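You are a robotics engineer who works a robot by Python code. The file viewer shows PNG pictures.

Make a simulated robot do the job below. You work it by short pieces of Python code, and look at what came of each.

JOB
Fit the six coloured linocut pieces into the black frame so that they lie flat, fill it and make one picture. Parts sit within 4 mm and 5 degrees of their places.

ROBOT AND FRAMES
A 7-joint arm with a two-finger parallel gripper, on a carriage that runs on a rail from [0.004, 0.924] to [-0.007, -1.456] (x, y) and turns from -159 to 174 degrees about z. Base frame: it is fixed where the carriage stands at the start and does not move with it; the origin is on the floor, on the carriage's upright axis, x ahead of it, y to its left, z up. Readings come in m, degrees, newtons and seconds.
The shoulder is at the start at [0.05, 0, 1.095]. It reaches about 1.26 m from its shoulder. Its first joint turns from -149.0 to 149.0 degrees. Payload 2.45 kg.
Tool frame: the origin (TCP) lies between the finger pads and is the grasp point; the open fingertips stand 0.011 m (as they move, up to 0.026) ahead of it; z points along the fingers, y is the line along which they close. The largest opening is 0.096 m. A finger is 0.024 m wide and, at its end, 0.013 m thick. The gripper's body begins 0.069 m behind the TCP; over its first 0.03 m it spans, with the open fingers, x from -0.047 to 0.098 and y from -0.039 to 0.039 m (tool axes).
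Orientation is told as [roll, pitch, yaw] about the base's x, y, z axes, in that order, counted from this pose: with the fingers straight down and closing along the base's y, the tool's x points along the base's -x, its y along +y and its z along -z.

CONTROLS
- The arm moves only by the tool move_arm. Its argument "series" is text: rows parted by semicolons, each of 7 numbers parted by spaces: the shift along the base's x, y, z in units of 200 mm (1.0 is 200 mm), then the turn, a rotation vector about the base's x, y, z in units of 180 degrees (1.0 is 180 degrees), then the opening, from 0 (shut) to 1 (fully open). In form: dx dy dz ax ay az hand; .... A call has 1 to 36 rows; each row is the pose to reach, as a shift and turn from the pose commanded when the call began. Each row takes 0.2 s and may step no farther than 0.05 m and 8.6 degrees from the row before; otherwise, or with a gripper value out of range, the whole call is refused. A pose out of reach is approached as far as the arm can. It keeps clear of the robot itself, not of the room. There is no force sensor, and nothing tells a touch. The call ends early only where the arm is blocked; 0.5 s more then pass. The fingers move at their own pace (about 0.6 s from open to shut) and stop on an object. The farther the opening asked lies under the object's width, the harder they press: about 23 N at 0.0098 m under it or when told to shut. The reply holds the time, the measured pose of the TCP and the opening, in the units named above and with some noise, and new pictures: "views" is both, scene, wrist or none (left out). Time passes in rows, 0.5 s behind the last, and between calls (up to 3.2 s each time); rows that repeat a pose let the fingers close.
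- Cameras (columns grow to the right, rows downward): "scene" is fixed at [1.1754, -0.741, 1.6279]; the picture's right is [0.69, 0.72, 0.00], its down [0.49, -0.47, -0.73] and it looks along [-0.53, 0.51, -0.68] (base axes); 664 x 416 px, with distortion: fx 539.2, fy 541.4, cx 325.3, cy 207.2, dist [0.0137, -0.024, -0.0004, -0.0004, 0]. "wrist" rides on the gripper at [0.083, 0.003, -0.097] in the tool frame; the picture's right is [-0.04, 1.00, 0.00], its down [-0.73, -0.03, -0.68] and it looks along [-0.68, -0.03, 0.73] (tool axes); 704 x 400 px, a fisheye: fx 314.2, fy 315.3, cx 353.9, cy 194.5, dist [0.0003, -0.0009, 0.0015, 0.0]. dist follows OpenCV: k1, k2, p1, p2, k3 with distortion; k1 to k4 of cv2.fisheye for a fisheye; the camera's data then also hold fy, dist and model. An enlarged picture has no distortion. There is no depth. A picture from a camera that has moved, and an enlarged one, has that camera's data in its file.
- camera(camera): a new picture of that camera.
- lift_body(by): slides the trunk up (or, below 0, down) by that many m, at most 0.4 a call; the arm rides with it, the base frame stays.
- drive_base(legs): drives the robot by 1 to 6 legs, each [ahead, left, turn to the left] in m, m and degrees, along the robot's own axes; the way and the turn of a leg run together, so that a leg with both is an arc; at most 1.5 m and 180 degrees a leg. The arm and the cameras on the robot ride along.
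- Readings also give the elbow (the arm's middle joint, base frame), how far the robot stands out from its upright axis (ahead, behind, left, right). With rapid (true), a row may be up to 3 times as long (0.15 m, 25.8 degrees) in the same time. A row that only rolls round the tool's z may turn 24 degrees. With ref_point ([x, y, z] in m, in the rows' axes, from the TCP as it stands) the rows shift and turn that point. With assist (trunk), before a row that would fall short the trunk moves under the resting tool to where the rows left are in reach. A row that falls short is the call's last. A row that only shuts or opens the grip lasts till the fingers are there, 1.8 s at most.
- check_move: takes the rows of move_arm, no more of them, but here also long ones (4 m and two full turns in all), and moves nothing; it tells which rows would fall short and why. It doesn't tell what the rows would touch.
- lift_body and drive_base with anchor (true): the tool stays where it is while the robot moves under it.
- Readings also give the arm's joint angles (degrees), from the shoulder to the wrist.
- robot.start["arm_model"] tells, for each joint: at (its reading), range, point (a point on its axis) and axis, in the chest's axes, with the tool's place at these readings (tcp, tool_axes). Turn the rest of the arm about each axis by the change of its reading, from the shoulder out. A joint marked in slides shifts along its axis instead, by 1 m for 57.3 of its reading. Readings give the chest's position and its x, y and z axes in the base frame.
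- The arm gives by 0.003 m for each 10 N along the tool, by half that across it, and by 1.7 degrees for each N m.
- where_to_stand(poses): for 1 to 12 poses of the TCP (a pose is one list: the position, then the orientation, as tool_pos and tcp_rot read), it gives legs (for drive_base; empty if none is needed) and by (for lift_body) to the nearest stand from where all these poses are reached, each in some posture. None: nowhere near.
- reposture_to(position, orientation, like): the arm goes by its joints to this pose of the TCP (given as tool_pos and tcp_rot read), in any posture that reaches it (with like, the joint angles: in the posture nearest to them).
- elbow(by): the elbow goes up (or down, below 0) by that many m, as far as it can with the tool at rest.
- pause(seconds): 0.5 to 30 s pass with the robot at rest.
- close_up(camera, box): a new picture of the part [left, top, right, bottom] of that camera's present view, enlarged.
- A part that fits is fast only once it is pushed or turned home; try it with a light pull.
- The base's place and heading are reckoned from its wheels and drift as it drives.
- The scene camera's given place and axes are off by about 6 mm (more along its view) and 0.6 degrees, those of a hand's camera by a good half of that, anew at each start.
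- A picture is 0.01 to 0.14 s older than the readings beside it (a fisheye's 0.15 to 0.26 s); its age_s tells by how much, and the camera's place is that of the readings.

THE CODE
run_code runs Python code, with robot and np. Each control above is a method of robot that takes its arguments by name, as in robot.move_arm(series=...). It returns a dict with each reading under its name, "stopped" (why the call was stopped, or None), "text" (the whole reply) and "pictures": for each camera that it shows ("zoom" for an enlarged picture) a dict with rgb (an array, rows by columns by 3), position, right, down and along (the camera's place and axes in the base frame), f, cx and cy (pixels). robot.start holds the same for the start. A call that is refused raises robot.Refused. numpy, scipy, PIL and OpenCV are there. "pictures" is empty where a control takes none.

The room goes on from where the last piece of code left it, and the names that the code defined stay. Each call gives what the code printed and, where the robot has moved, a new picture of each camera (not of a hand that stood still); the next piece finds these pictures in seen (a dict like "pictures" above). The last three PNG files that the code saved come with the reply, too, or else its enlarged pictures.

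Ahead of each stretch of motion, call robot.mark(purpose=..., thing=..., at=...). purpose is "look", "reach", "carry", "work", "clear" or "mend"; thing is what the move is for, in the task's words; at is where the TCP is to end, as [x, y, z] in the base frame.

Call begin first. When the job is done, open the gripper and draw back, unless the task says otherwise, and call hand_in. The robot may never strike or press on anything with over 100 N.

Request:
begin()

```text
The code runs in /workdir/runs/start0.
t: 0.0
tool_pos: [0.4174, -0.6088, 1.0321]
tcp_rot: [-0.1, 0.0, 0.0]
gripper_width: 0.096
joint angles: [58.9, 102.2, 7.6, 7.6, 0.0, -102.2, -58.9]
elbow: [0.3674, -0.5264, 1.2282]
trunk travel left (down, up): [-0.6, 0.11]
robot x, y, heading: [0.0015, 0.0048, 0.1]
stands out: [0.468, 0.267, 1.135, 1.666]
chest position: [-0.0021, 0.0007, 1.0943]
chest axes: [[1.0, 0.0, 0.0], [0.0, 1.0, 0.0], [0.0, 0.0, 1.0]]
at 0 s; pictures: scene, wrist
```

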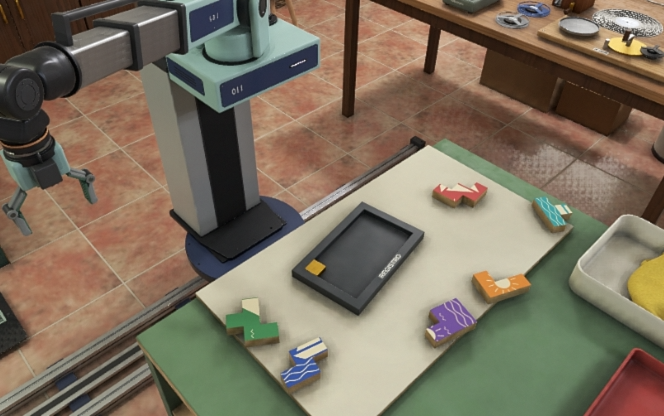

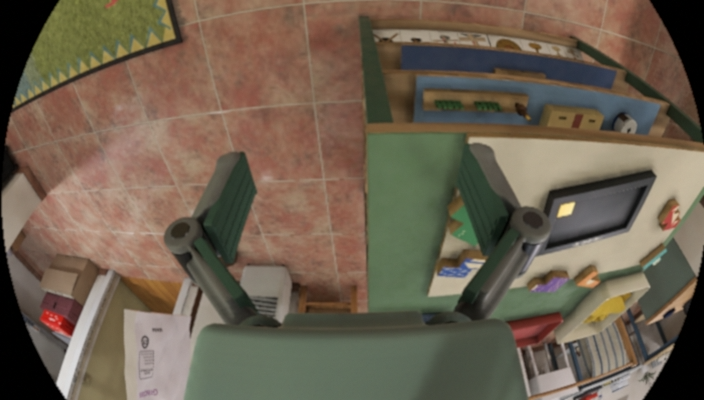

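```python
import json, cv2
from PIL import Image
st=robot.start
print({k:v for k,v in st.items() if k not in('pictures','text')})
for c,p in st['pictures'].items():
    print(c,{k:(v if k!='rgb' else v.shape) for k,v in p.items()})
def save(p,name): Image.fromarray(np.asarray(p['rgb']).astype(np.uint8)).save(name)
Z={}
for n,b in dict(frame=[280,190,440,320],gb=[215,285,345,405],po=[410,255,545,355]).items():
    r=robot.close_up(camera='scene',box=b); Z[n]=r['pictures']['zoom']
    print({k:(v if k!='rgb' else v.shape) for k,v in Z[n].items()})
    save(Z[n],n+'.png')
```

```text
{'stopped': None, 't': 0.0, 'tool_pos': [0.4174, -0.6088, 1.0321], 'tcp_rot': [-0.1, 0.0, 0.0], 'gripper_width': 0.096, 'joint angles': [58.9, 102.2, 7.6, 7.6, 0.0, -102.2, -58.9], 'elbow': [0.3674, -0.5264, 1.2282], 'trunk travel left (down, up)': [-0.6, 0.11], 'robot x, y, heading': [0.0015, 0.0048, 0.1], 'stands out': [0.468, 0.267, 1.135, 1.666], 'chest position': [-0.0021, 0.0007, 1.0943], 'chest axes': [[1.0, 0.0, 0.0], [0.0, 1.0, 0.0], [0.0, 0.0, 1.0]], 'arm_model': {'at': [58.92, 102.16, 7.64, 7.64, -0.01, -102.16, -58.91], 'range': [[-147.0, 147.0], [38.0, 138.0], [0.0, 17.0], [0.0, 17.0], [-164.0, 164.0], [-115.0, 115.0], [-172.0, 172.0]], 'point': [[0.05, 0.0, -0.13], [0.05, 0.0, 0.0], [0.2889, -0.3963, 0.0997], [0.3663, -0.5247, 0.132], [0.3663, -0.5247, 0.132], [0.4168, -0.6084, 0.1531], [0.4168, -0.6085, 0.0881]], 'axis': [[0.0, 0.0, -1.0], [-0.8564, -0.5163, 0.0], [0.5047, -0.8372, 0.2107], [0.5047, -0.8372, 0.2107], [0.5047, -0.8372, 0.2107], [-0.8564, -0.5163, 0.0001], [0.0, -0.0001, -1.0]], 'slides': [False, False, True, True, False, False, False], 'tcp': [0.4168, -0.6085, -0.0635], 'tool_axes': [[-1.0, 0.0001, 0.0], [0.0001, 1.0, -0.0001], [0.0, -0.0001, -1.0]]}}
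scene {'position': array([ 1.1754, -0.741 ,  1.6279]), 'right': array([0.6907, 0.7231, 0.    ]), 'down': array([ 0.4904, -0.4684, -0.7349]), 'along': array([-0.5314,  0.5077, -0.6781]), 'f': 539.2, 'cx': 325.3, 'cy': 207.2, 'fy': 541.4, 'dist': array([ 0.0137, -0.024 , -0.0004, -0.0004,  0.    ]), 'model': 'radial', 'age_s': 0.041, 'rgb': (416, 664, 3)}
wrist {'position': array([ 0.3336, -0.6066,  1.1279]), 'right': array([ 3.930e-02,  9.992e-01, -7.000e-04]), 'down': array([ 0.7341, -0.0284,  0.6784]), 'along': array([ 0.678 , -0.0272, -0.7346]), 'f': 314.2, 'cx': 353.9, 'cy': 194.5, 'fy': 315.3, 'dist': array([ 0.0003, -0.0009,  0.0015,  0.    ]), 'model': 'fisheye', 'age_s': 0.197, 'rgb': (400, 704, 3)}
{'position': array([ 1.1754, -0.741 ,  1.6279]), 'right': array([0.6907, 0.7231, 0.    ]), 'down': array([ 0.4904, -0.4684, -0.7349]), 'along': array([-0.5314,  0.5077, -0.6781]), 'f': 1728.6, 'cx': 220.7, 'cy': 54.8, 'age_s': 0.041, 'rgb': (415, 664, 3)}
{'position': array([ 1.1754, -0.741 ,  1.6279]), 'right': array([0.6907, 0.7231, 0.    ]), 'down': array([ 0.4904, -0.4684, -0.7349]), 'along': array([-0.5314,  0.5077, -0.6781]), 'f': 1874.0, 'cx': 489.2, 'cy': -269.1, 'age_s': 0.041, 'rgb': (415, 664, 3)}
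{'position': array([ 1.1754, -0.741 ,  1.6279]), 'right': array([0.6907, 0.7231, 0.    ]), 'down': array([ 0.4904, -0.4684, -0.7349]), 'along': array([-0.5314,  0.5077, -0.6781]), 'f': 2249.4, 'cx': -302.5, 'cy': -198.7, 'age_s': 0.041, 'rgb': (415, 664, 3)}
at 0 s; pictures: frame.png, gb.png, po.png
```

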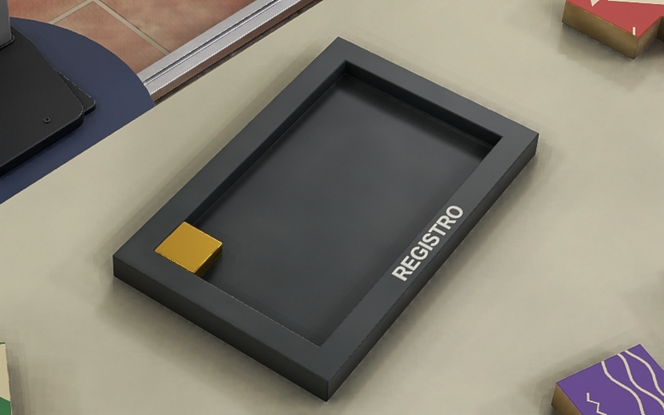

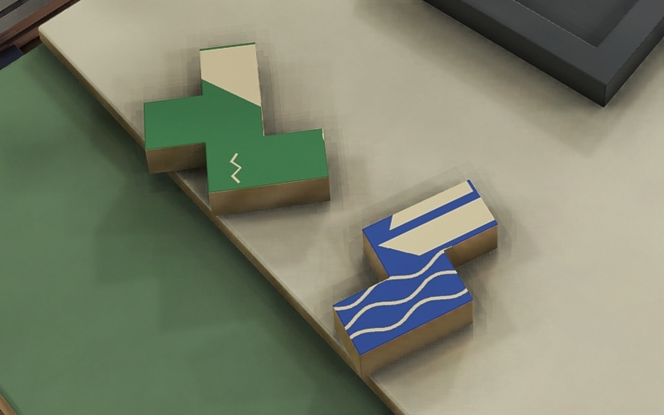

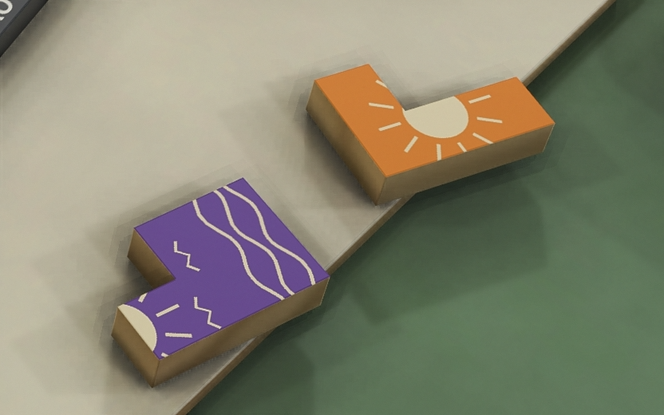

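```python
boxes=dict(red=[405,160,515,229],teal=[497,178,607,247],orange=[446,252,556,321],purple=[396,288,506,357],green=[198,286,308,355],blue=[250,328,360,397])
for n,b in boxes.items():
    r=robot.close_up(camera='scene',box=b); Z[n]=r['pictures']['zoom']
for n in ['red','teal','orange']: save(Z[n],n+'.png')
```

```text
at 0 s; pictures: red.png, teal.png, orange.png
```

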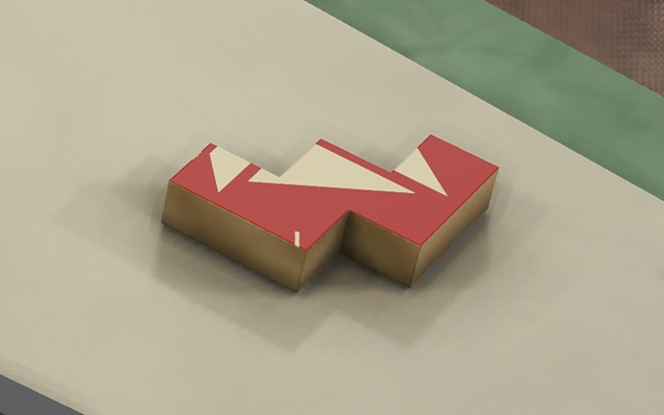

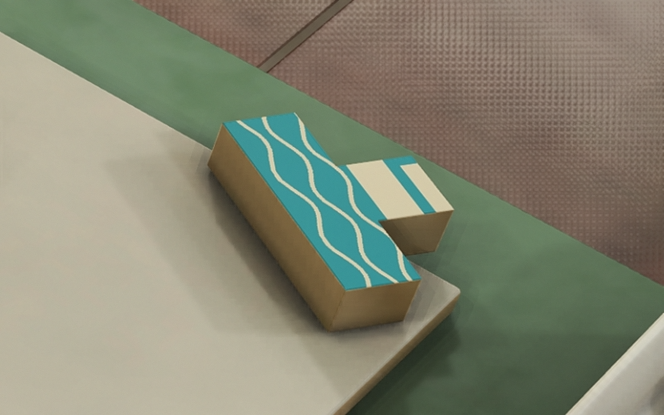

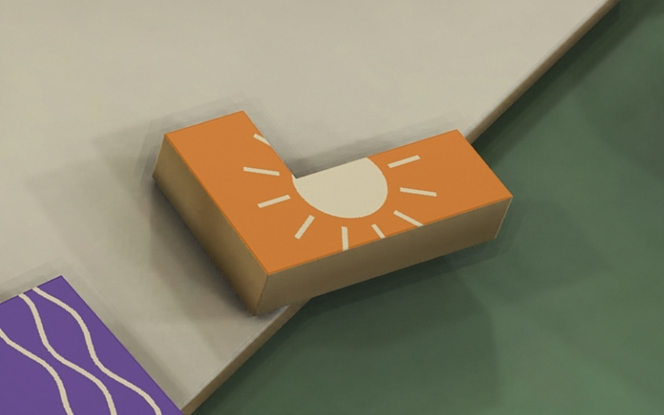

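```python
for n in ['purple','green','blue']: save(Z[n],n+'.png')
```

```text
at 0 s; pictures: purple.png, green.png, blue.png
```

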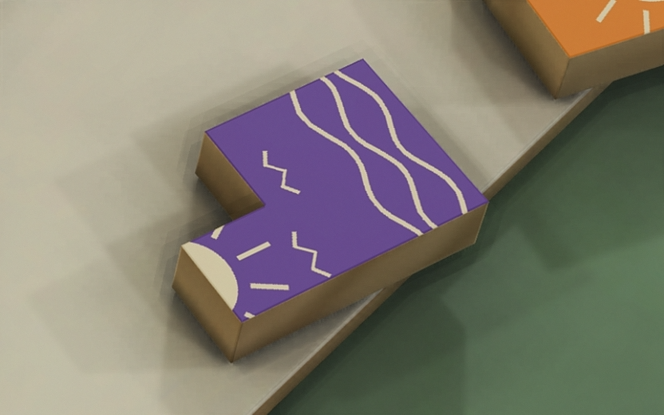

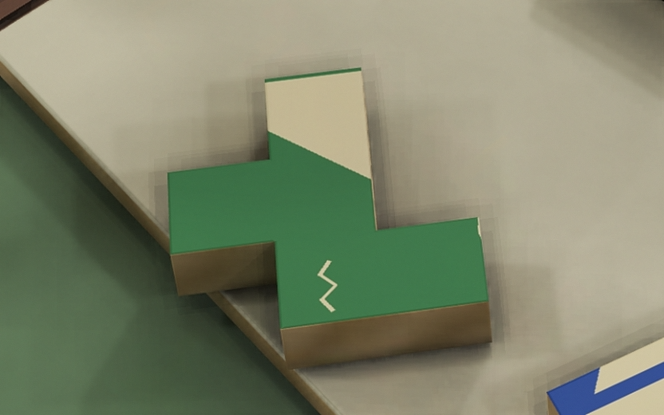

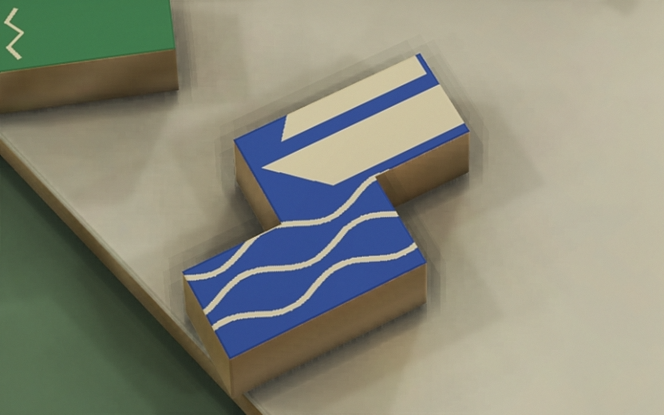

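```python
r=robot.close_up(camera='wrist',box=[520,150,680,270]); Z['wframe']=r['pictures']['zoom']; save(Z['wframe'],'wframe.png')
print({k:(v if k!='rgb' else v.shape) for k,v in Z['wframe'].items()})
r=robot.close_up(camera='wrist',box=[420,180,620,310]); Z['w2']=r['pictures']['zoom']; save(Z['w2'],'w2.png')
print({k:(v if k!='rgb' else v.shape) for k,v in Z['w2'].items()})
r=robot.close_up(camera='scene',box=[283,195,433,320]); Z['frame2']=r['pictures']['zoom']; save(Z['frame2'],'frame2.png')
print({k:(v if k!='rgb' else v.shape) for k,v in Z['frame2'].items()})
```

```text
{'position': array([ 0.3336, -0.6066,  1.1279]), 'right': array([ 3.930e-02,  9.992e-01, -7.000e-04]), 'down': array([ 0.7341, -0.0284,  0.6784]), 'along': array([ 0.678 , -0.0272, -0.7346]), 'f': 602.1, 'cx': -352.0, 'cy': 300.1, 'age_s': 0.197, 'rgb': (704, 704, 3)}
{'position': array([ 0.3336, -0.6066,  1.1279]), 'right': array([ 3.930e-02,  9.992e-01, -7.000e-04]), 'down': array([ 0.7341, -0.0284,  0.6784]), 'along': array([ 0.678 , -0.0272, -0.7346]), 'f': 706.0, 'cx': -150.9, 'cy': 188.8, 'age_s': 0.197, 'rgb': (704, 704, 3)}
{'position': array([ 1.1754, -0.741 ,  1.6279]), 'right': array([0.6907, 0.7231, 0.    ]), 'down': array([ 0.4904, -0.4684, -0.7349]), 'along': array([-0.5314,  0.5077, -0.6781]), 'f': 1797.1, 'cx': 223.0, 'cy': 40.5, 'age_s': 0.041, 'rgb': (415, 664, 3)}
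at 0 s; pictures: wframe.png, w2.png, frame2.png
```

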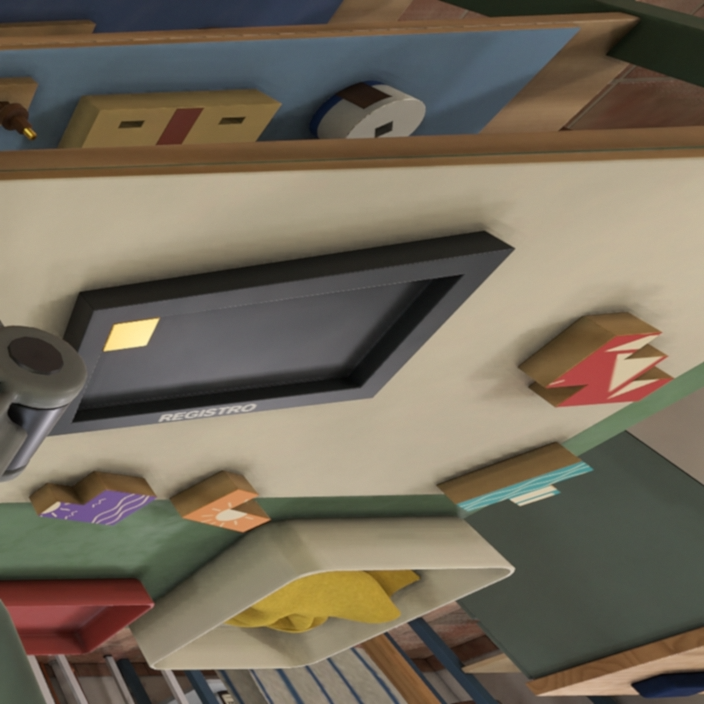

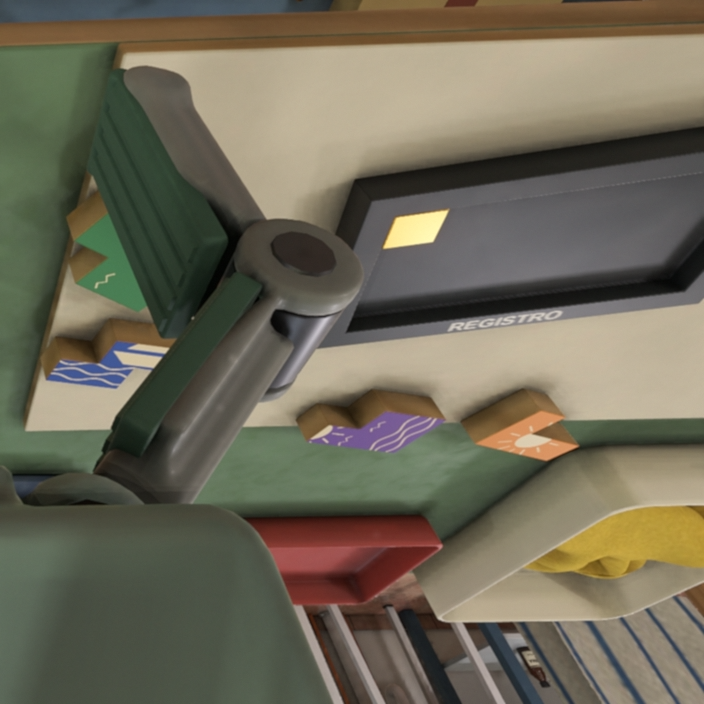

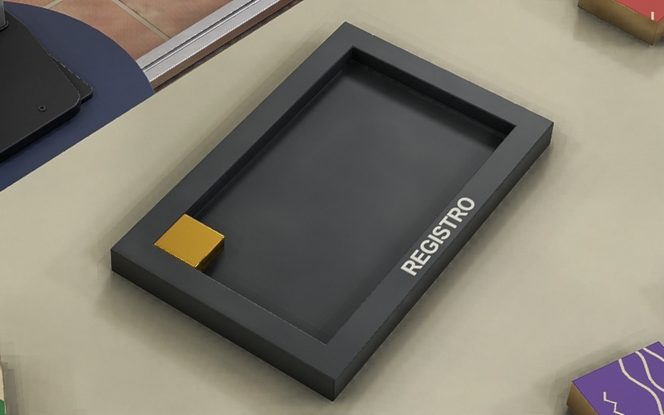

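```python
def ray(p,u,v):
    if p.get('model')=='fisheye':
        K=np.array([[p['f'],0,p['cx']],[0,p['fy'],p['cy']],[0,0,1]])
        x,y=cv2.fisheye.undistortPoints(np.array([[[u,v]]],float),K,np.array(p['dist'],float))[0,0]
    elif p.get('model')=='radial':
        K=np.array([[p['f'],0,p['cx']],[0,p['fy'],p['cy']],[0,0,1]])
        x,y=cv2.undistortPoints(np.array([[[u,v]]],float),K,np.array(p['dist'],float))[0,0]
    else:
        x=(u-p['cx'])/p['f']; y=(v-p['cy'])/p.get('fy',p['f'])
    d=x*np.array(p['right'])+y*np.array(p['down'])+np.array(p['along'])
    return np.array(p['position'],float),d/np.linalg.norm(d)
def onz(p,u,v,z):
    o,d=ray(p,u,v); return o+d*(z-o[2])/d[2]
def tri(*obs):
    A=np.zeros((3,3));b=np.zeros(3);rs=[]
    for p,u,v in obs:
        o,d=ray(p,u,v);M=np.eye(3)-np.outer(d,d);A+=M;b+=M@o;rs.append((o,M))
    X=np.linalg.solve(A,b)
    return X,[np.linalg.norm(M@(X-o)) for o,M in rs]
np.set_printoptions(precision=4,suppress=True)
F=Z['frame2'];W=Z['wframe']
for n,a,b in [('yA',(187,214),(159,318)),('yB',(224,236),(149,345)),('yC',(198,267),(104,351)),('yD',(154,244),(113,324)),
   ('outFarL',(345,22),(514,248)),('outFarR',(553,122),(372,397)),('inFarL',(353,46),(462,275)),('outNearL',(111,251),(90,311))]:
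    print(n,*tri((F,*a),(W,*b)))
print('red',*tri((Z['red'],169,181),(W,591,351)))
print('red',*tri((Z['red'],306,250),(W,551,384)))
print('red',*tri((Z['red'],421,245),(W,557,406)))
print('teal',*tri((Z['teal'],223,123),(W,592,467)),*tri((Z['teal'],223,123),(W,582,463)))
print('or',*tri((Z['orange'],268,274),(Z['w2'],475,445)))
print('or',*tri((Z['orange'],512,197),(Z['w2'],547,460)))
print('pur',*tri((Z['purple'],488,203),(Z['w2'],394,452)))
print('blue',*tri((Z['blue'],231,358),(Z['w2'],46,379)))
```

```text
yA [ 0.6425 -0.2614  0.8265] [np.float64(0.0002839153364824144), np.float64(0.00028391533648242047)]
yB [ 0.6696 -0.2561  0.8268] [np.float64(0.0015782323759190619), np.float64(0.0015782323759190606)]
yC [ 0.6763 -0.2837  0.8259] [np.float64(0.0007930316387238872), np.float64(0.0007930316387240786)]
yD [ 0.6467 -0.2915  0.8271] [np.float64(0.00043894411074413617), np.float64(0.0004389441107440724)]
outFarL [ 0.5893 -0.0686  0.8252] [np.float64(0.00010523382269974278), np.float64(0.00010523382269965485)]
outFarR [ 0.7427 -0.0401  0.8238] [np.float64(0.0007922077190166128), np.float64(0.0007922077190165934)]
inFarL [ 0.6102 -0.0832  0.8264] [np.float64(0.00022718923423546496), np.float64(0.00022718923423545765)]
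outNearL [ 0.6333 -0.3132  0.8269] [np.float64(0.00035490819105915626), np.float64(0.0003549081910592088)]
red [0.682  0.0637 0.8343] [np.float64(0.002555788365743111), np.float64(0.002555788365742914)]
red [0.7308 0.0858 0.8236] [np.float64(0.001756616804705935), np.float64(0.0017566168047058808)]
red [0.7593 0.1173 0.8244] [np.float64(0.001260319643494365), np.float64(0.00126031964349428)]
teal [0.8454 0.2194 0.8282] [np.float64(0.0045104187626277565), np.float64(0.004510418762627802)] [0.846  0.2193 0.8251] [np.float64(0.0018583483477520478), np.float64(0.0018583483477521263)]
or [ 0.9358 -0.0868  0.8261] [np.float64(0.0020793984404521753), np.float64(0.0020793984404523192)]
or [ 0.9709 -0.003   0.8237] [np.float64(0.002392003633545573), np.float64(0.0023920036335457243)]
pur [ 0.9493 -0.1488  0.8245] [np.float64(0.002177698586033018), np.float64(0.002177698586033097)]
blue [ 0.8146 -0.4766  0.8278] [np.float64(0.0023304226214980435), np.float64(0.002330422621498065)]
at 0 s; pictures: none, as the robot has not moved
```

```python
def proj(p,X):
    X=np.atleast_2d(X)-np.array(p['position'])
    Rm=np.array([p['right'],p['down'],p['along']]); c=X@np.linalg.inv(Rm)
    if p.get('model')=='fisheye':
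        r=np.hypot(c[:,0],c[:,1]);th=np.arctan2(r,c[:,2]);k=p['dist']
        td=th*(1+k[0]*th**2+k[1]*th**4+k[2]*th**6+k[3]*th**8)
        return np.c_[p['cx']+p['f']*td*c[:,0]/r,p['cy']+p['fy']*td*c[:,1]/r]
    x=c[:,0]/c[:,2];y=c[:,1]/c[:,2]
    if p.get('model')=='radial':
        k1,k2,p1,p2,k3=p['dist'];r2=x*x+y*y;g=1+k1*r2+k2*r2**2+k3*r2**3
        x,y=x*g+2*p1*x*y+p2*(r2+2*x*x),y*g+p1*(r2+2*y*y)+2*p2*x*y
    return np.c_[p['cx']+p['f']*x,p['cy']+p.get('fy',p['f'])*y]
C=dict(
 red=[(169,181),(306,250),(349,210),(421,245),(499,167),(430,134),(392,172),(320,139),(280,176),(210,143)],
 teal=[(223,123),(346,290),(420,281),(380,220),(453,210),(414,156),(341,165),(297,113)],
 orange=[(165,132),(268,274),(512,197),(458,129),(297,178),(245,111)],
 purple=[(205,132),(265,206),(182,244),(244,322),(488,203),(363,59)],
 green=[(168,173),(171,254),(275,241),(281,328),(488,301),(478,217),(377,230),(361,68),(265,79),(270,160)],
 blue=[(234,141),(281,222),(183,271),(231,358),(426,261),(376,176),(469,130),(420,53)])
zt=0.826
for n,c in C.items():
    P=np.array([onz(Z[n],*q,zt) for q in c]); d=np.roll(P,-1,0)-P
    print(n,'\n',P[:,:2].round(4).tolist(),'\n',(np.linalg.norm(d,axis=1)*1000).round(1),np.degrees(np.arctan2(d[:,1],d[:,0])).round(1))
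for n,c in dict(out=[(111,251),(335,380),(553,122),(345,22)],inn=[(154,244),(327,342),(516,125),(353,46)],yel=[(154,244),(198,267),(224,236),(187,214)]).items():
    P=np.array([onz(F,*q,zt) for q in c]); d=np.roll(P,-1,0)-P
    print(n,'\n',P[:,:2].round(4).tolist(),'\n',(np.linalg.norm(d,axis=1)*1000).round(1),np.degrees(np.arctan2(d[:,1],d[:,0])).round(1))
def height(p,a,b,zt=0.826):
    T=onz(p,*a,zt); hs=np.linspace(0,0.04,401)
    e=np.linalg.norm(proj(p,T-np.outer(hs,[0,0,1]))-b,axis=1); return hs[e.argmin()],e.min()
print(height(F,(335,380),(334,401)),height(F,(111,251),(112,272)),height(F,(353,46),(352,60)),height(F,(224,236),(224,252)))
print(height(Z['red'],(306,250),(298,292)),height(Z['green'],(488,301),(491,342)),height(Z['blue'],(469,130),(468,172)),height(Z['purple'],(244,322),(233,363)),height(Z['orange'],(268,274),(255,316)),height(Z['teal'],(346,290),(332,331)))
def topdown(p,cx,cy,z,half=0.07,res=0.0003,ang=0):
    n=int(2*half/res); g=(np.arange(n)-n/2+.5)*res
    # picture right = +y (turned by ang), down = +x
    B,A=np.meshgrid(g,g); c,s=np.cos(np.radians(ang)),np.sin(np.radians(ang))
    X=np.c_[(cx+c*A-s*B).ravel(),(cy+s*A+c*B).ravel(),np.full(n*n,z)]
    uv=proj(p,X).astype(np.float32).reshape(n,n,2)
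    return cv2.remap(np.asarray(p['rgb']).astype(np.uint8),uv[...,0],uv[...,1],cv2.INTER_CUBIC)
ims=[]
for n,c in C.items():
    P=np.array([onz(Z[n],*q,zt) for q in c]); m=P.mean(0); ims.append(topdown(Z[n],m[0],m[1],zt,res=0.0004))
Image.fromarray(np.vstack([np.hstack(ims[:3]),np.hstack(ims[3:])])).save('td.png')
```

```text
red 
 [[0.6746, 0.0755], [0.7335, 0.0811], [0.7312, 0.1109], [0.7611, 0.1139], [0.7558, 0.1722], [0.7265, 0.1696], [0.7295, 0.1405], [0.6992, 0.1367], [0.7017, 0.1081], [0.6717, 0.1045]] 
 [59.1 29.9 30.  58.5 29.4 29.2 30.6 28.8 30.3 29.1] [   5.4   94.4    5.9   95.2 -174.9  -84.1 -172.9  -85.  -173.1  -84.2]
teal 
 [[0.8476, 0.2156], [0.9235, 0.1682], [0.9392, 0.1911], [0.9139, 0.2096], [0.9293, 0.2333], [0.9054, 0.2499], [0.8894, 0.2261], [0.8637, 0.2405]] 
 [89.5 27.7 31.4 28.3 29.1 28.6 29.5 29.5] [ -32.    55.6  143.8   56.9  145.4 -123.9  150.9 -122.8]
orange 
 [[0.8818, -0.0647], [0.9368, -0.0893], [0.9726, -0.0081], [0.9459, 0.0042], [0.9216, -0.0504], [0.8945, -0.0387]] 
 [60.3 88.8 29.4 59.8 29.6 28.9] [ -24.1   66.2  155.2 -114.   156.8 -116. ]
purple 
 [[0.8769, -0.1926], [0.9058, -0.201], [0.8972, -0.2292], [0.9261, -0.2373], [0.9507, -0.1525], [0.8933, -0.1357]] 
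 [30.1 29.5 30.  88.3 59.8 59.2] [ -16.2 -106.9  -15.7   73.9  163.7 -106.1]
green 
 [[0.6292, -0.4672], [0.6533, -0.4836], [0.6707, -0.4588], [0.6956, -0.4757], [0.7297, -0.4269], [0.7053, -0.4103], [0.6883, -0.4347], [0.6382, -0.4009], [0.6212, -0.4249], [0.6465, -0.4422]] 
 [29.1 30.3 30.2 59.5 29.5 29.8 60.5 29.4 30.7 30.3] [ -34.3   54.9  -34.1   55.1  145.7 -124.8  146.  -125.4  -34.4 -124.7]
blue 
 [[0.7646, -0.4345], [0.793, -0.4418], [0.7858, -0.4711], [0.8143, -0.4784], [0.8293, -0.4211], [0.8005, -0.4131], [0.8078, -0.3841], [0.7797, -0.3767]] 
 [29.3 30.1 29.5 59.3 29.9 29.9 29.1 59.7] [ -14.6 -103.9  -14.5   75.3  164.5   75.8  165.2 -104.6]
out 
 [[0.6329, -0.3131], [0.787, -0.2853], [0.7445, -0.043], [0.5899, -0.0694]] 
 [156.6 246.  156.8 247.5] [  10.2  100.  -170.3  -80. ]
inn 
 [[0.6462, -0.2913], [0.766, -0.2697], [0.7301, -0.0618], [0.6097, -0.0826]] 
 [121.7 211.  122.2 211.9] [  10.2   99.8 -170.2  -80.1]
yel 
 [[0.6462, -0.2913], [0.6768, -0.2847], [0.6701, -0.2574], [0.6424, -0.2614]] 
 [31.3 28.1 28.  30.2] [  12.3  103.8 -171.8  -82.7]
(np.float64(0.019100000000000002), np.float64(0.4644343032281741)) (np.float64(0.0189), np.float64(0.3514057887168966)) (np.float64(0.0126), np.float64(0.06659666758897348)) (np.float64(0.014400000000000001), np.float64(0.028960765669664885))
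(np.float64(0.020900000000000002), np.float64(1.2541121027461382)) (np.float64(0.020900000000000002), np.float64(1.1570515378413686)) (np.float64(0.0217), np.float64(0.769941974724136)) (np.float64(0.0211), np.float64(0.8646826821418158)) (np.float64(0.020900000000000002), np.float64(0.9660357514933358)) (np.float64(0.0199), np.float64(2.4072548961206146))
at 0 s; pictures: td.png
```

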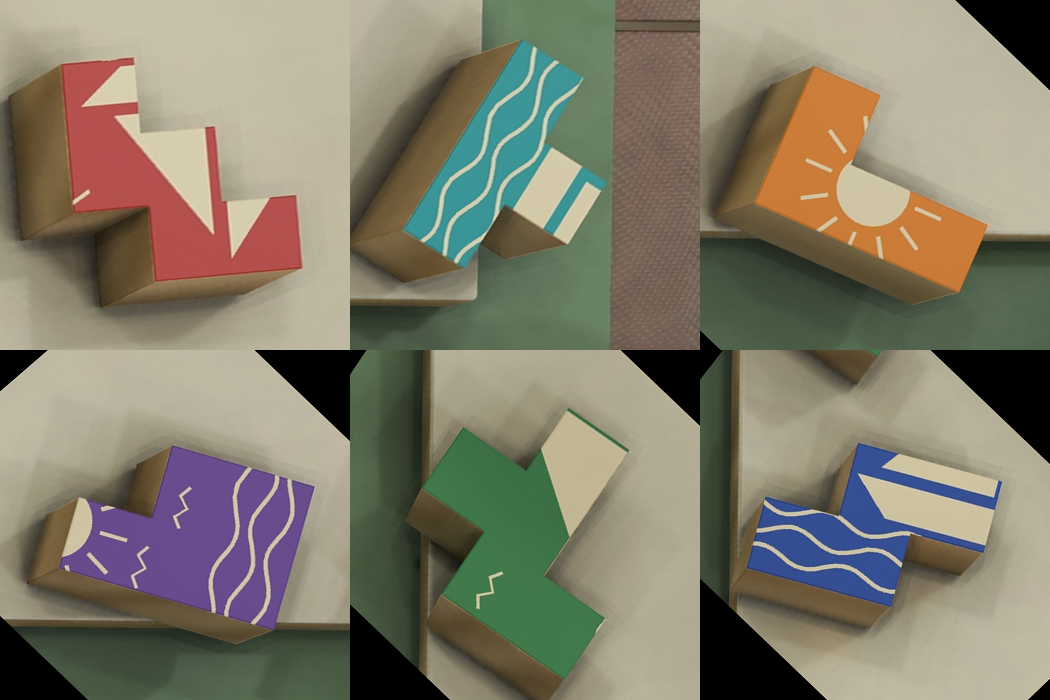

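```python
from matplotlib.path import Path
```

```text
Traceback (most recent call last):
  File "code7", line 1, in <module>
    from matplotlib.path import Path
ModuleNotFoundError: No module named 'matplotlib'
at 0 s; pictures: none, as the robot has not moved
```

```python
def R2(a):
    a=np.radians(a);return np.array([[np.cos(a),-np.sin(a)],[np.sin(a),np.cos(a)]])
PC={}
for n,c in C.items():
    P=np.array([onz(Z[n],*q,zt) for q in c])[:,:2]; d=np.roll(P,-1,0)-P
    L=np.linalg.norm(d,axis=1); a=np.degrees(np.angle((L*np.exp(4j*np.arctan2(d[:,1],d[:,0]))).sum()))/4
    Q=P@R2(a); G=np.round((Q-Q[0])/0.03); G-=G.min(0)
    o=(P-G*0.03@R2(a).T).mean(0)
    cells=[(i,j) for i in range(4) for j in range(4) if cv2.pointPolygonTest(G.astype(np.float32),(i+.5,j+.5),False)>0]
    PC[n]=dict(o=o,a=a,G=G,cells=cells); print(n,o,round(a,1),cells)
def rotc(c,k):
    x,y=c[0]+.5,c[1]+.5
    for _ in range(k): x,y=-y,x
    return (int(np.floor(x)),int(np.floor(y)))
sols=[]
def solve(free,left,cur):
    if not left: sols.append(dict(cur));return
    t=min(free)
    for n in left:
        for k in range(4):
            cs=[rotc(c,k) for c in PC[n]['cells']];m=min(cs);sh=(t[0]-m[0],t[1]-m[1])
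            cs={(c[0]+sh[0],c[1]+sh[1]) for c in cs}
            if cs<=free: solve(free-cs,[x for x in left if x!=n],cur+[(n,(k,sh,sorted(cs)))])
solve({(i,j) for i in range(4) for j in range(7)}-{(0,0)},list(PC),[])
print(len(sols))
def render(s,px=60):
    im=np.zeros((4*px,7*px,3),np.uint8)
    for n,(k,sh,cs) in s.items():
        for (i,j) in cs:
            B,A=np.meshgrid((np.arange(px)+.5)/px+j,(np.arange(px)+.5)/px+i)
            q=np.c_[A.ravel()-sh[0],B.ravel()-sh[1]]@R2(90*k)
            w=PC[n]['o']+0.03*q@R2(PC[n]['a']).T
            uv=proj(Z[n],np.c_[w,np.full(len(w),zt)]).astype(np.float32).reshape(px,px,2)
            im[i*px:(i+1)*px,j*px:(j+1)*px]=cv2.remap(np.asarray(Z[n]['rgb']).astype(np.uint8),uv[...,0],uv[...,1],cv2.INTER_LINEAR)
    return np.pad(im,((5,5),(5,5),(0,0)),constant_values=255)
for s in sols: print(s)
ims=[render(s) for s in sols]
if len(ims)%2: ims.append(ims[0]*0)
Image.fromarray(np.vstack([np.hstack(ims[i:i+2]) for i in range(0,len(ims),2)])).save('sols.png')
```

```text
red [0.6748 0.0748] 5.6 [(0, 0), (1, 0), (1, 1), (2, 1), (2, 2)]
teal [0.8474 0.2161] -33.0 [(0, 0), (1, 0), (1, 1), (2, 0)]
orange [ 0.8818 -0.0654] -24.1 [(0, 0), (1, 0), (1, 1), (1, 2)]
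purple [ 0.8684 -0.2215] -16.2 [(0, 1), (0, 2), (1, 0), (1, 1), (1, 2)]
green [ 0.6044 -0.4499] -34.6 [(0, 1), (1, 0), (1, 1), (2, 1), (2, 2)]
blue [ 0.7565 -0.4636] -14.6 [(0, 1), (0, 2), (1, 0), (1, 1)]
2
{'green': (3, (0, 3), [(0, 1), (1, 0), (1, 1), (1, 2), (2, 0)]), 'red': (2, (3, 5), [(0, 2), (0, 3), (1, 3), (1, 4), (2, 4)]), 'orange': (2, (2, 7), [(0, 4), (0, 5), (0, 6), (1, 6)]), 'purple': (3, (1, 7), [(1, 5), (2, 5), (2, 6), (3, 5), (3, 6)]), 'blue': (0, (2, 0), [(2, 1), (2, 2), (3, 0), (3, 1)]), 'teal': (1, (4, 2), [(2, 3), (3, 2), (3, 3), (3, 4)])}
{'green': (3, (0, 3), [(0, 1), (1, 0), (1, 1), (1, 2), (2, 0)]), 'red': (2, (3, 5), [(0, 2), (0, 3), (1, 3), (1, 4), (2, 4)]), 'orange': (2, (2, 7), [(0, 4), (0, 5), (0, 6), (1, 6)]), 'purple': (3, (1, 7), [(1, 5), (2, 5), (2, 6), (3, 5), (3, 6)]), 'blue': (2, (4, 3), [(2, 1), (2, 2), (3, 0), (3, 1)]), 'teal': (1, (4, 2), [(2, 3), (3, 2), (3, 3), (3, 4)])}
at 0 s; pictures: sols.png
```

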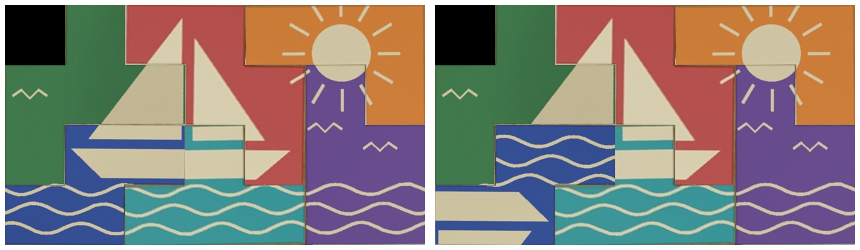

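```python
SOL=sols[0]
for i in range(4):
    r=robot.camera(camera='wrist'); p=r['pictures']['wrist']
    print([k for k in r if k not in('pictures',)],r.get('tool_pos'),r.get('tcp_rot'),p['position'],p['along'],p['right'])
print('bin',tri((st['pictures']['scene'],623,215),(W,513,570)),tri((st['pictures']['scene'],578,265),(W,300,578)))
for n,b in dict(fA=[283,232,393,301],fB=[325,195,435,264],fC=[305,252,415,321]).items():
    Z[n]=robot.close_up(camera='scene',box=b)['pictures']['zoom']; save(Z[n],n+'.png')
```

```text
['stopped', 'text', 'taken'] None None [ 0.3336 -0.6066  1.1279] [ 0.678  -0.0272 -0.7346] [ 0.0393  0.9992 -0.0007]
['stopped', 'text', 'taken'] None None [ 0.3336 -0.6066  1.1279] [ 0.678  -0.0272 -0.7346] [ 0.0393  0.9992 -0.0007]
['stopped', 'text', 'taken'] None None [ 0.3336 -0.6066  1.1279] [ 0.678  -0.0272 -0.7346] [ 0.0393  0.9992 -0.0007]
['stopped', 'text', 'taken'] None None [ 0.3336 -0.6066  1.1279] [ 0.678  -0.0272 -0.7346] [ 0.0393  0.9992 -0.0007]
bin (array([1.0117, 0.2796, 0.8506]), [np.float64(0.003515702500073975), np.float64(0.0035157025000738017)]) (array([1.0176, 0.0679, 0.8565]), [np.float64(0.0021120108513265337), np.float64(0.002112010851326444)])
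at 0 s; pictures: fA.png, fB.png, fC.png
```

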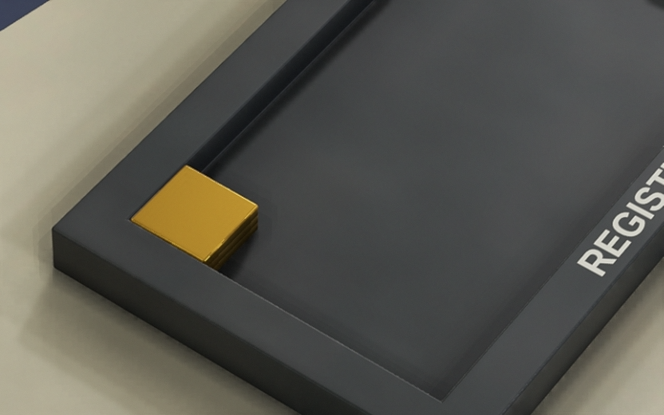

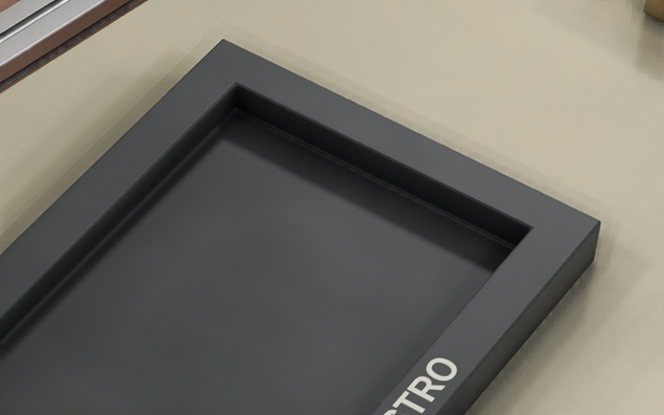

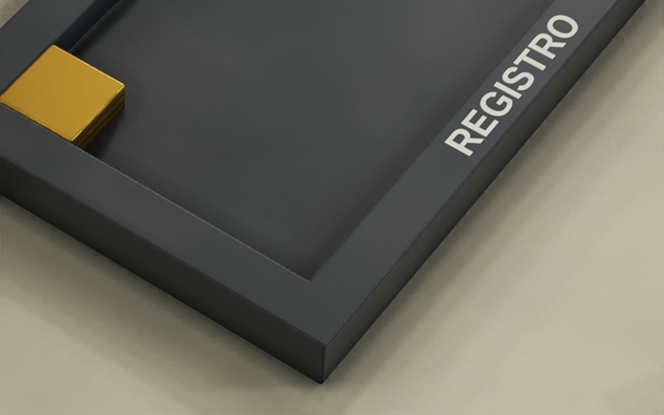

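```python
from scipy.optimize import least_squares
from scipy.ndimage import map_coordinates, gaussian_filter1d
from scipy.spatial.transform import Rotation as Rot
PAR=dict(c=0.03,s=0.0003,h=0.021,zb=0.806,fh=0.019,fd=0.013,fx=0.0,fy=0.0,fa=10.0,ia=0.122,ib=0.212,rim=0.0175,ya=0.031,yb=0.031,yh=0.0)
PAR['fx'],PAR['fy']=0.688,-0.1763
for n in PC:
    m=(np.mean(PC[n]['cells'],0)+.5); PC[n]['m']=m
    w=PC[n]['o']+R2(PC[n]['a'])@m*0.03
    PAR[n+'x'],PAR[n+'y'],PAR[n+'a'],PAR[n+'z']=w[0],w[1],PC[n]['a'],0.0
    G=PC[n]['G']; d1=G-np.roll(G,1,0); d2=np.roll(G,-1,0)-G
    nrm=lambda d:np.c_[-d[:,1],d[:,0]]/np.linalg.norm(d,axis=1)[:,None]
    area=np.sum(G[:,0]*np.roll(G[:,1],-1)-G[:,1]*np.roll(G[:,0],-1)); assert area>0
    PC[n]['ins']=nrm(d1)+nrm(d2)
for k in ['s','w']:
    for i in range(6): PAR[k+str(i)]=0.0
def outline(n,P): return (PC[n]['G']-PC[n]['m'])*P['c']+PC[n]['ins']*P['s']
def verts(obj,P):
    # returns top ring and bottom ring
    if obj in PC:
        w=outline(obj,P)@R2(P[obj+'a']).T+[P[obj+'x'],P[obj+'y']]; z0=P['zb']+P[obj+'z']; z1=z0+P['h']
    else:
        sq=np.array([[-1,-1],[1,-1],[1,1],[-1,1]])*.5; z1=P['zb']+P['fh']
        if obj=='out': q=sq*[P['ia']+2*P['rim'],P['ib']+2*P['rim']]; z0=P['zb']
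        if obj=='inn': q=sq*[P['ia'],P['ib']]; z0=z1-P['fd']
        if obj=='yel': q=(sq+.5)*[P['ya'],P['yb']]-np.array([P['ia'],P['ib']])/2; z0=z1-P['fd']; z1+=P['yh']
        w=q@R2(P['fa']).T+[P['fx'],P['fy']]
    return np.c_[w,np.full(len(w),z1)],np.c_[w,np.full(len(w),z0)]
def cam(p,P):
    k='s' if abs(p['position'][2]-1.6279)<1e-3 else 'w'
    Rm=np.array([p['right'],p['down'],p['along']]).T; U,_,V=np.linalg.svd(Rm); Rm=U@V
    t=np.array(p['position'])+Rm@[P[k+'0'],P[k+'1'],P[k+'2']]
    Rm=Rm@Rot.from_rotvec(np.radians([P[k+'3'],P[k+'4'],P[k+'5']])).as_matrix()
    q=dict(p); q.update(position=t,right=Rm[:,0],down=Rm[:,1],along=Rm[:,2]); return q
def seg(V,kind,i):
    T,B=V; j=(i+1)%len(T)
    return (T[i],T[j]) if kind=='t' else (B[i],B[j]) if kind=='b' else (T[i],B[i])
def edges_of(obj,q,P,bottom=True):
    T,B=verts(obj,P); out=[]
    for i in range(len(T)):
        if obj=='yel' and i in(0,3): continue
        out.append(('t',i)); d=T[(i+1)%len(T)]-T[i]; nn=np.array([d[1],-d[0],0]); nn/=np.linalg.norm(nn)
        if obj=='inn': nn=-nn
        v=q['position']-(T[i]+d/2)
        if bottom and nn@v/np.linalg.norm(v)>0.25: out.append(('b',i))
    return out
def detect(p,obj,P,rng=5,step=7,bottom=True,mask=None,thr=2.0,only=None,sig=1.0):
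    q=cam(p,P); V=verts(obj,P); im=np.asarray(p['rgb']).astype(float); H,Wd=im.shape[:2]; obs=[]
    for kind,i in edges_of(obj,q,P,bottom):
        if only is not None and (kind,i) not in only: continue
        A,B=seg(V,kind,i); a,b=proj(q,np.array([A,B])); L=np.linalg.norm(b-a)
        if L<12 or L>5000: continue
        t=(b-a)/L; nn=np.array([-t[1],t[0]]); pts=[]
        for s_ in np.arange(max(5,0.08*min(L,100)),L-max(5,0.08*min(L,100)),step):
            c0=a+t*s_
            if not(rng+4<c0[0]<Wd-rng-4 and rng+4<c0[1]<H-rng-4): continue
            if mask is not None and mask[int(c0[1]),int(c0[0])]: continue
            ks=np.arange(-rng-3,rng+3.01,0.25); g=c0+ks[:,None,None]*nn+np.arange(-3,3.1)[None,:,None]*t
            pr=np.stack([map_coordinates(im[...,ch],[g[...,1],g[...,0]],order=1).mean(1) for ch in range(3)],1)
            gr=np.linalg.norm(gaussian_filter1d(pr,4*sig,axis=0,order=1),axis=1)*4
            gr[:12]=0;gr[-12:]=0; k=gr.argmax()
            if gr[k]<thr or k<=12 or k>=len(ks)-13: continue
            pts.append(c0+nn*ks[k])
        if len(pts)>=2: obs.append(dict(p=p,obj=obj,kind=kind,i=i,uv=np.array(pts)))
    return obs
def resid(obs,P):
    cs={};vs={};out=[]
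    for o in obs:
        if id(o['p']) not in cs: cs[id(o['p'])]=cam(o['p'],P)
        if o['obj'] not in vs: vs[o['obj']]=verts(o['obj'],P)
        a,b=proj(cs[id(o['p'])],np.array(seg(vs[o['obj']],o['kind'],o['i'])));t=(b-a)/np.linalg.norm(b-a)
        out.append(((o['uv']-a)@[-t[1],t[0]])*o.get('w',1.0 if o['kind']=='t' else 0.5))
    return out
def fit(obs,P,free,prior={}):
    sc=np.array([1.0 if (k.endswith('a') and k not in('ia','ya')) or k in('s3','s4','s5','w3','w4','w5') else 1e-3 for k in free])
    def f(x):
        Q=dict(P);Q.update(zip(free,x*sc)); r=np.concatenate(resid(obs,Q))
        r=np.sign(r)*np.sqrt(np.log1p((r/0.7)**2))*0.7
        return np.r_[r,[(Q[k]-m)/s_ for k,(m,s_) in prior.items()]]
    s_=least_squares(f,np.array([P[k] for k in free])/sc,diff_step=None)
    Q=dict(P);Q.update(zip(free,s_.x*sc)); r=np.concatenate(resid(obs,Q))
    print('n',len(r),'med',np.median(abs(r)).round(3),'>1.5px',(abs(r)>1.5).mean().round(3)); return Q
def show(P,keys): print({k:round(float(P[k])*(1 if (k.endswith('a') and k not in('ia','ya')) or k in('s3','s4','s5','w3','w4','w5') else 1000),2) for k in keys})
def draw(p,objs,P,name=None,obs=(),k=1):
    im=cv2.resize(np.asarray(p['rgb']).astype(np.uint8),None,fx=k,fy=k,interpolation=cv2.INTER_CUBIC); q=cam(p,P)
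    for obj in objs:
        V=verts(obj,P)
        for kind,i in edges_of(obj,q,P):
            a,b=(proj(q,np.array(seg(V,kind,i)))+.5)*k-.5
            if max(abs(a).max(),abs(b).max())<1e4: cv2.line(im,tuple((a*16).astype(int).tolist()),tuple((b*16).astype(int).tolist()),(255,0,255) if kind=='t' else (0,255,255),1,cv2.LINE_AA,4)
    for o in obs:
        if o['p'] is p:
            for u in o['uv']: cv2.circle(im,tuple((((u+.5)*k-.5)*16).astype(int).tolist()),20,(0,255,0),-1,cv2.LINE_AA,4)
    if name: Image.fromarray(im).save(name)
    return im
def scene_obs(P,rng):
    obs=[]
    for n in PC: obs+=detect(Z[n],n,P,rng=rng)
    for v in['fA','fB','fC']:
        for o in['out','inn','yel']: obs+=detect(Z[v],o,P,rng=rng,thr=1.0)
    return obs
geo=['c','s','h','fh','fd','ia','ib','rim','ya','yb']; poses=['fx','fy','fa']+[n+k for n in PC for k in 'xya']
for rng in(6,3):
    SO=scene_obs(PAR,rng); PAR=fit(SO,PAR,geo+poses+['s3','s5'],dict(s3=(0,.6),s5=(0,.6)))
    show(PAR,geo+['s3','s5']);show(PAR,poses)
Image.fromarray(np.vstack([np.hstack([draw(Z[v],['out','inn','yel'],PAR,obs=SO) for v in['fA','fB']]),np.hstack([draw(Z[n],[n],PAR,obs=SO) for n in['green','red']])])).save('fit.png')
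```

```text
n 2077 med 0.193 >1.5px 0.065
{'c': 30.27, 's': 0.42, 'h': 20.96, 'fh': 20.49, 'fd': 12.35, 'ia': 122.81, 'ib': 213.22, 'rim': 16.93, 'ya': 30.67, 'yb': 30.28, 's3': -0.05, 's5': -0.72}
{'fx': 689.08, 'fy': -176.58, 'fa': 10.56, 'redx': 719.35, 'redy': 120.54, 'reda': 5.75, 'tealx': 893.65, 'tealy': 216.18, 'teala': -31.38, 'orangex': 930.51, 'orangey': -42.51, 'orangea': -22.87, 'purplex': 914.56, 'purpley': -178.78, 'purplea': -15.37, 'greenx': 676.46, 'greeny': -442.31, 'greena': -33.9, 'bluex': 800.61, 'bluey': -426.92, 'bluea': -14.32}
n 2064 med 0.219 >1.5px 0.032
{'c': 30.26, 's': 0.41, 'h': 20.96, 'fh': 20.48, 'fd': 12.29, 'ia': 122.74, 'ib': 213.13, 'rim': 16.92, 'ya': 30.6, 'yb': 30.27, 's3': -0.07, 's5': -0.74}
{'fx': 689.39, 'fy': -176.87, 'fa': 10.57, 'redx': 719.61, 'redy': 120.19, 'reda': 5.8, 'tealx': 893.83, 'tealy': 215.9, 'teala': -31.33, 'orangex': 930.7, 'orangey': -42.72, 'orangea': -22.86, 'purplex': 914.79, 'purpley': -178.97, 'purplea': -15.38, 'greenx': 676.82, 'greeny': -442.53, 'greena': -33.89, 'bluex': 800.91, 'bluey': -427.09, 'bluea': -14.32}
at 0 s; pictures: fit.png
```

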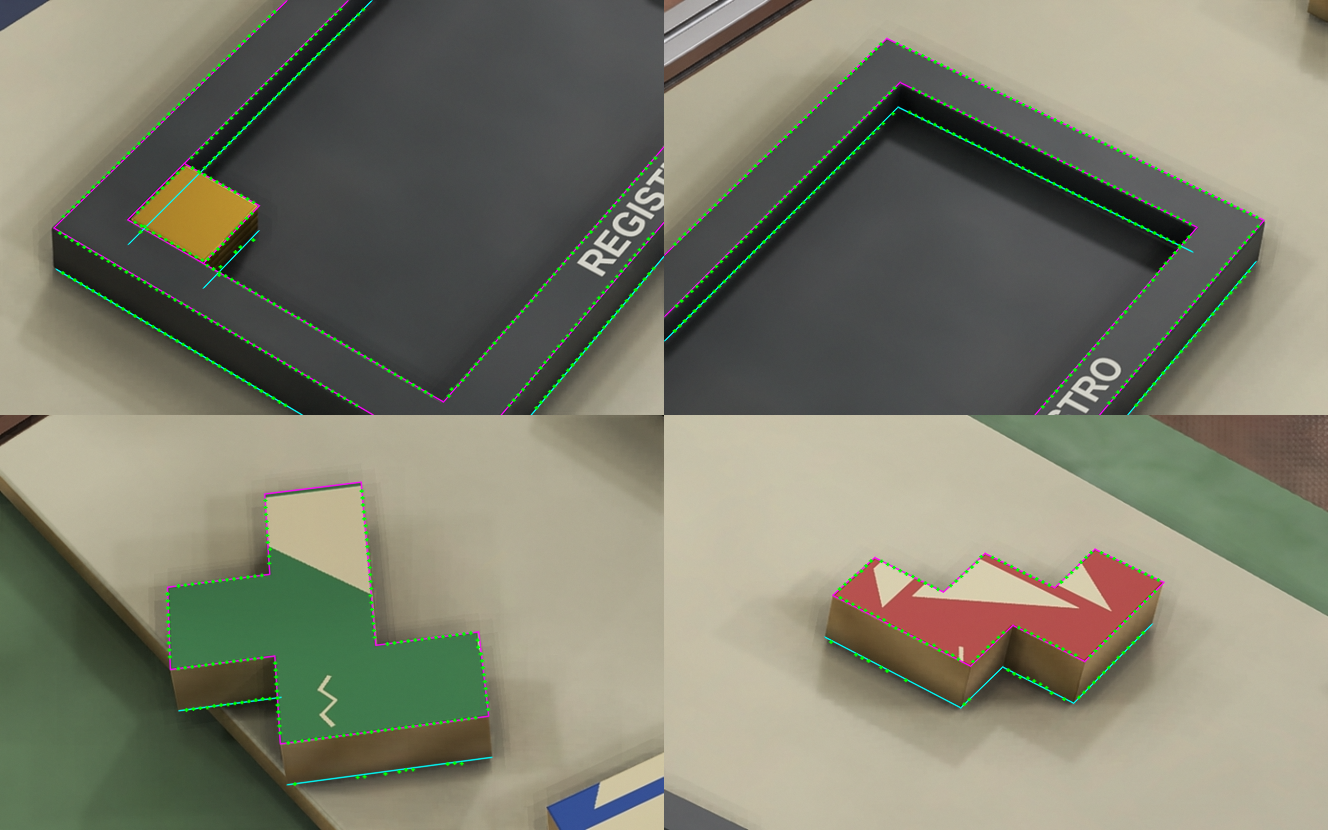

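```python
Z['fing0']=robot.close_up(camera='scene',box=[0,140,130,245])['pictures']['zoom']
Z['wf0']=robot.close_up(camera='wrist',box=[160,110,560,330])['pictures']['zoom']
CMD=dict(p=np.array([0.4166,-0.6096,1.0309]),yaw=0.0,g=0.096)
LOG=[]
def rows_for(way,vmax=0.04,wmax=8.0,minrows=1):
    # way: list of (x,y,z,yaw,opening m); one eased, corner-rounded path
    W_=np.array([[*CMD['p'],CMD['yaw'],CMD['g']]]+[list(w) for w in way],float)
    d=np.diff(W_,axis=0); cost=np.maximum(np.maximum(np.linalg.norm(d[:,:3],axis=1)/vmax,abs(d[:,3])/wmax),1e-3)
    S=np.r_[0,np.cumsum(cost)]; n=max(minrows,int(np.ceil(S[-1]+(1.2 if S[-1]>1.5 else 0))))
    wt=np.ones(n)
    if n>=3: wt[0]=0.5; wt[-1]=0.35
    s_=np.cumsum(wt)/wt.sum()*S[-1]
    return np.stack([np.interp(s_,S,W_[:,k]) for k in range(5)],1)
def series(T): return '; '.join(' '.join('%.5f'%v for v in [*((t[:3]-CMD['p'])/0.2),0,0,(t[3]-CMD['yaw'])/180,np.clip(t[4]/0.096,0,1)]) for t in T)
def run(T,views='none'):
    T=np.array(T,float); r=robot.move_arm(series=series(T),views=views)
    CMD.update(p=T[-1,:3].copy(),yaw=T[-1,3],g=T[-1,4]); LOG.append((dict(CMD),{k:v for k,v in r.items() if k!='pictures'}))
    print('cmd',CMD['p'],round(CMD['yaw'],2),'| read',r['tool_pos'],r['tcp_rot'],'w',r['gripper_width'],'stop',r['stopped'],'rows',len(T),'j',r['joint angles'])
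    return r
def go(way,**k): return run(rows_for(way,**k))
def t2p(n,q):
    k,sh,_=SOL[n]; return R2(-90*k)@(np.array(q)-sh)
GR=dict(green=((1.0,1.57),-90,2),blue=((3.57,1.0),0,2),orange=((0.5,5.43),-90,1),purple=((2.6,6.0),0,2),red=((1.0,3.5),-90,2),teal=((3.0,3.5),90,2))
def grasp(n,P):
    q,ps,wd=GR[n]; w=np.array([P[n+'x'],P[n+'y']])+R2(P[n+'a'])@(t2p(n,q)-PC[n]['m'])*P['c']
    return w,(P[n+'a']-90*SOL[n][0]+ps+180)%360-180
for n in GR: print(n,grasp(n,PAR))
w,ps=grasp('green',PAR)
T=rows_for([(w[0]-0.03,w[1]-0.02,0.945,ps,0.078),(w[0]-0.005,w[1]-0.003,0.915,ps,0.078)])
print(robot.check_move(series=series(T))['text'])
robot.mark(purpose='reach',thing='green linocut piece',at=[float(w[0]),float(w[1]),0.84])
r=run(T); print(r['text'])
```

```text
green (array([ 0.6616, -0.4505]), np.float64(-33.89173458927513))
blue (array([ 0.8139, -0.446 ]), np.float64(-14.32204171359328))
orange (array([ 0.9414, -0.0367]), np.float64(67.1442948153803))
purple (array([ 0.9111, -0.1811]), np.float64(74.61629234140327))
red (array([0.728 , 0.1271]), np.float64(95.79525421539506))
teal (array([0.8978, 0.2224]), np.float64(-31.330143682765993))
every row is in reach
cmd [ 0.6566 -0.4535  0.915 ] -33.89 | read [0.6582, -0.4518, 0.9146] [0.2, 0.0, -33.9] w 0.0782 stop None rows 10 j [36.7, 92.7, 8.5, 8.5, 0.1, -92.7, -2.8]
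t: 2.6
tool_pos: [0.6582, -0.4518, 0.9146]
tcp_rot: [0.2, 0.0, -33.9]
gripper_width: 0.0782
joint angles: [36.7, 92.7, 8.5, 8.5, 0.1, -92.7, -2.8]
elbow: [0.5774, -0.3925, 1.1251]
joints allow a turn about the tool's z of: [170.0, -170.0]
trunk travel left (down, up): [-0.6, 0.11]
robot x, y, heading: [0.0015, 0.0048, 0.1]
stands out: [0.71, 0.267, 1.135, 1.666]
chest position: [-0.0021, 0.0007, 1.0943]
chest axes: [[1.0, 0.0, 0.0], [0.0, 1.0, 0.0], [0.0, 0.0, 1.0]]
at 3 s; pictures: scene, wrist, 021_zoom.png, 022_zoom.png
```

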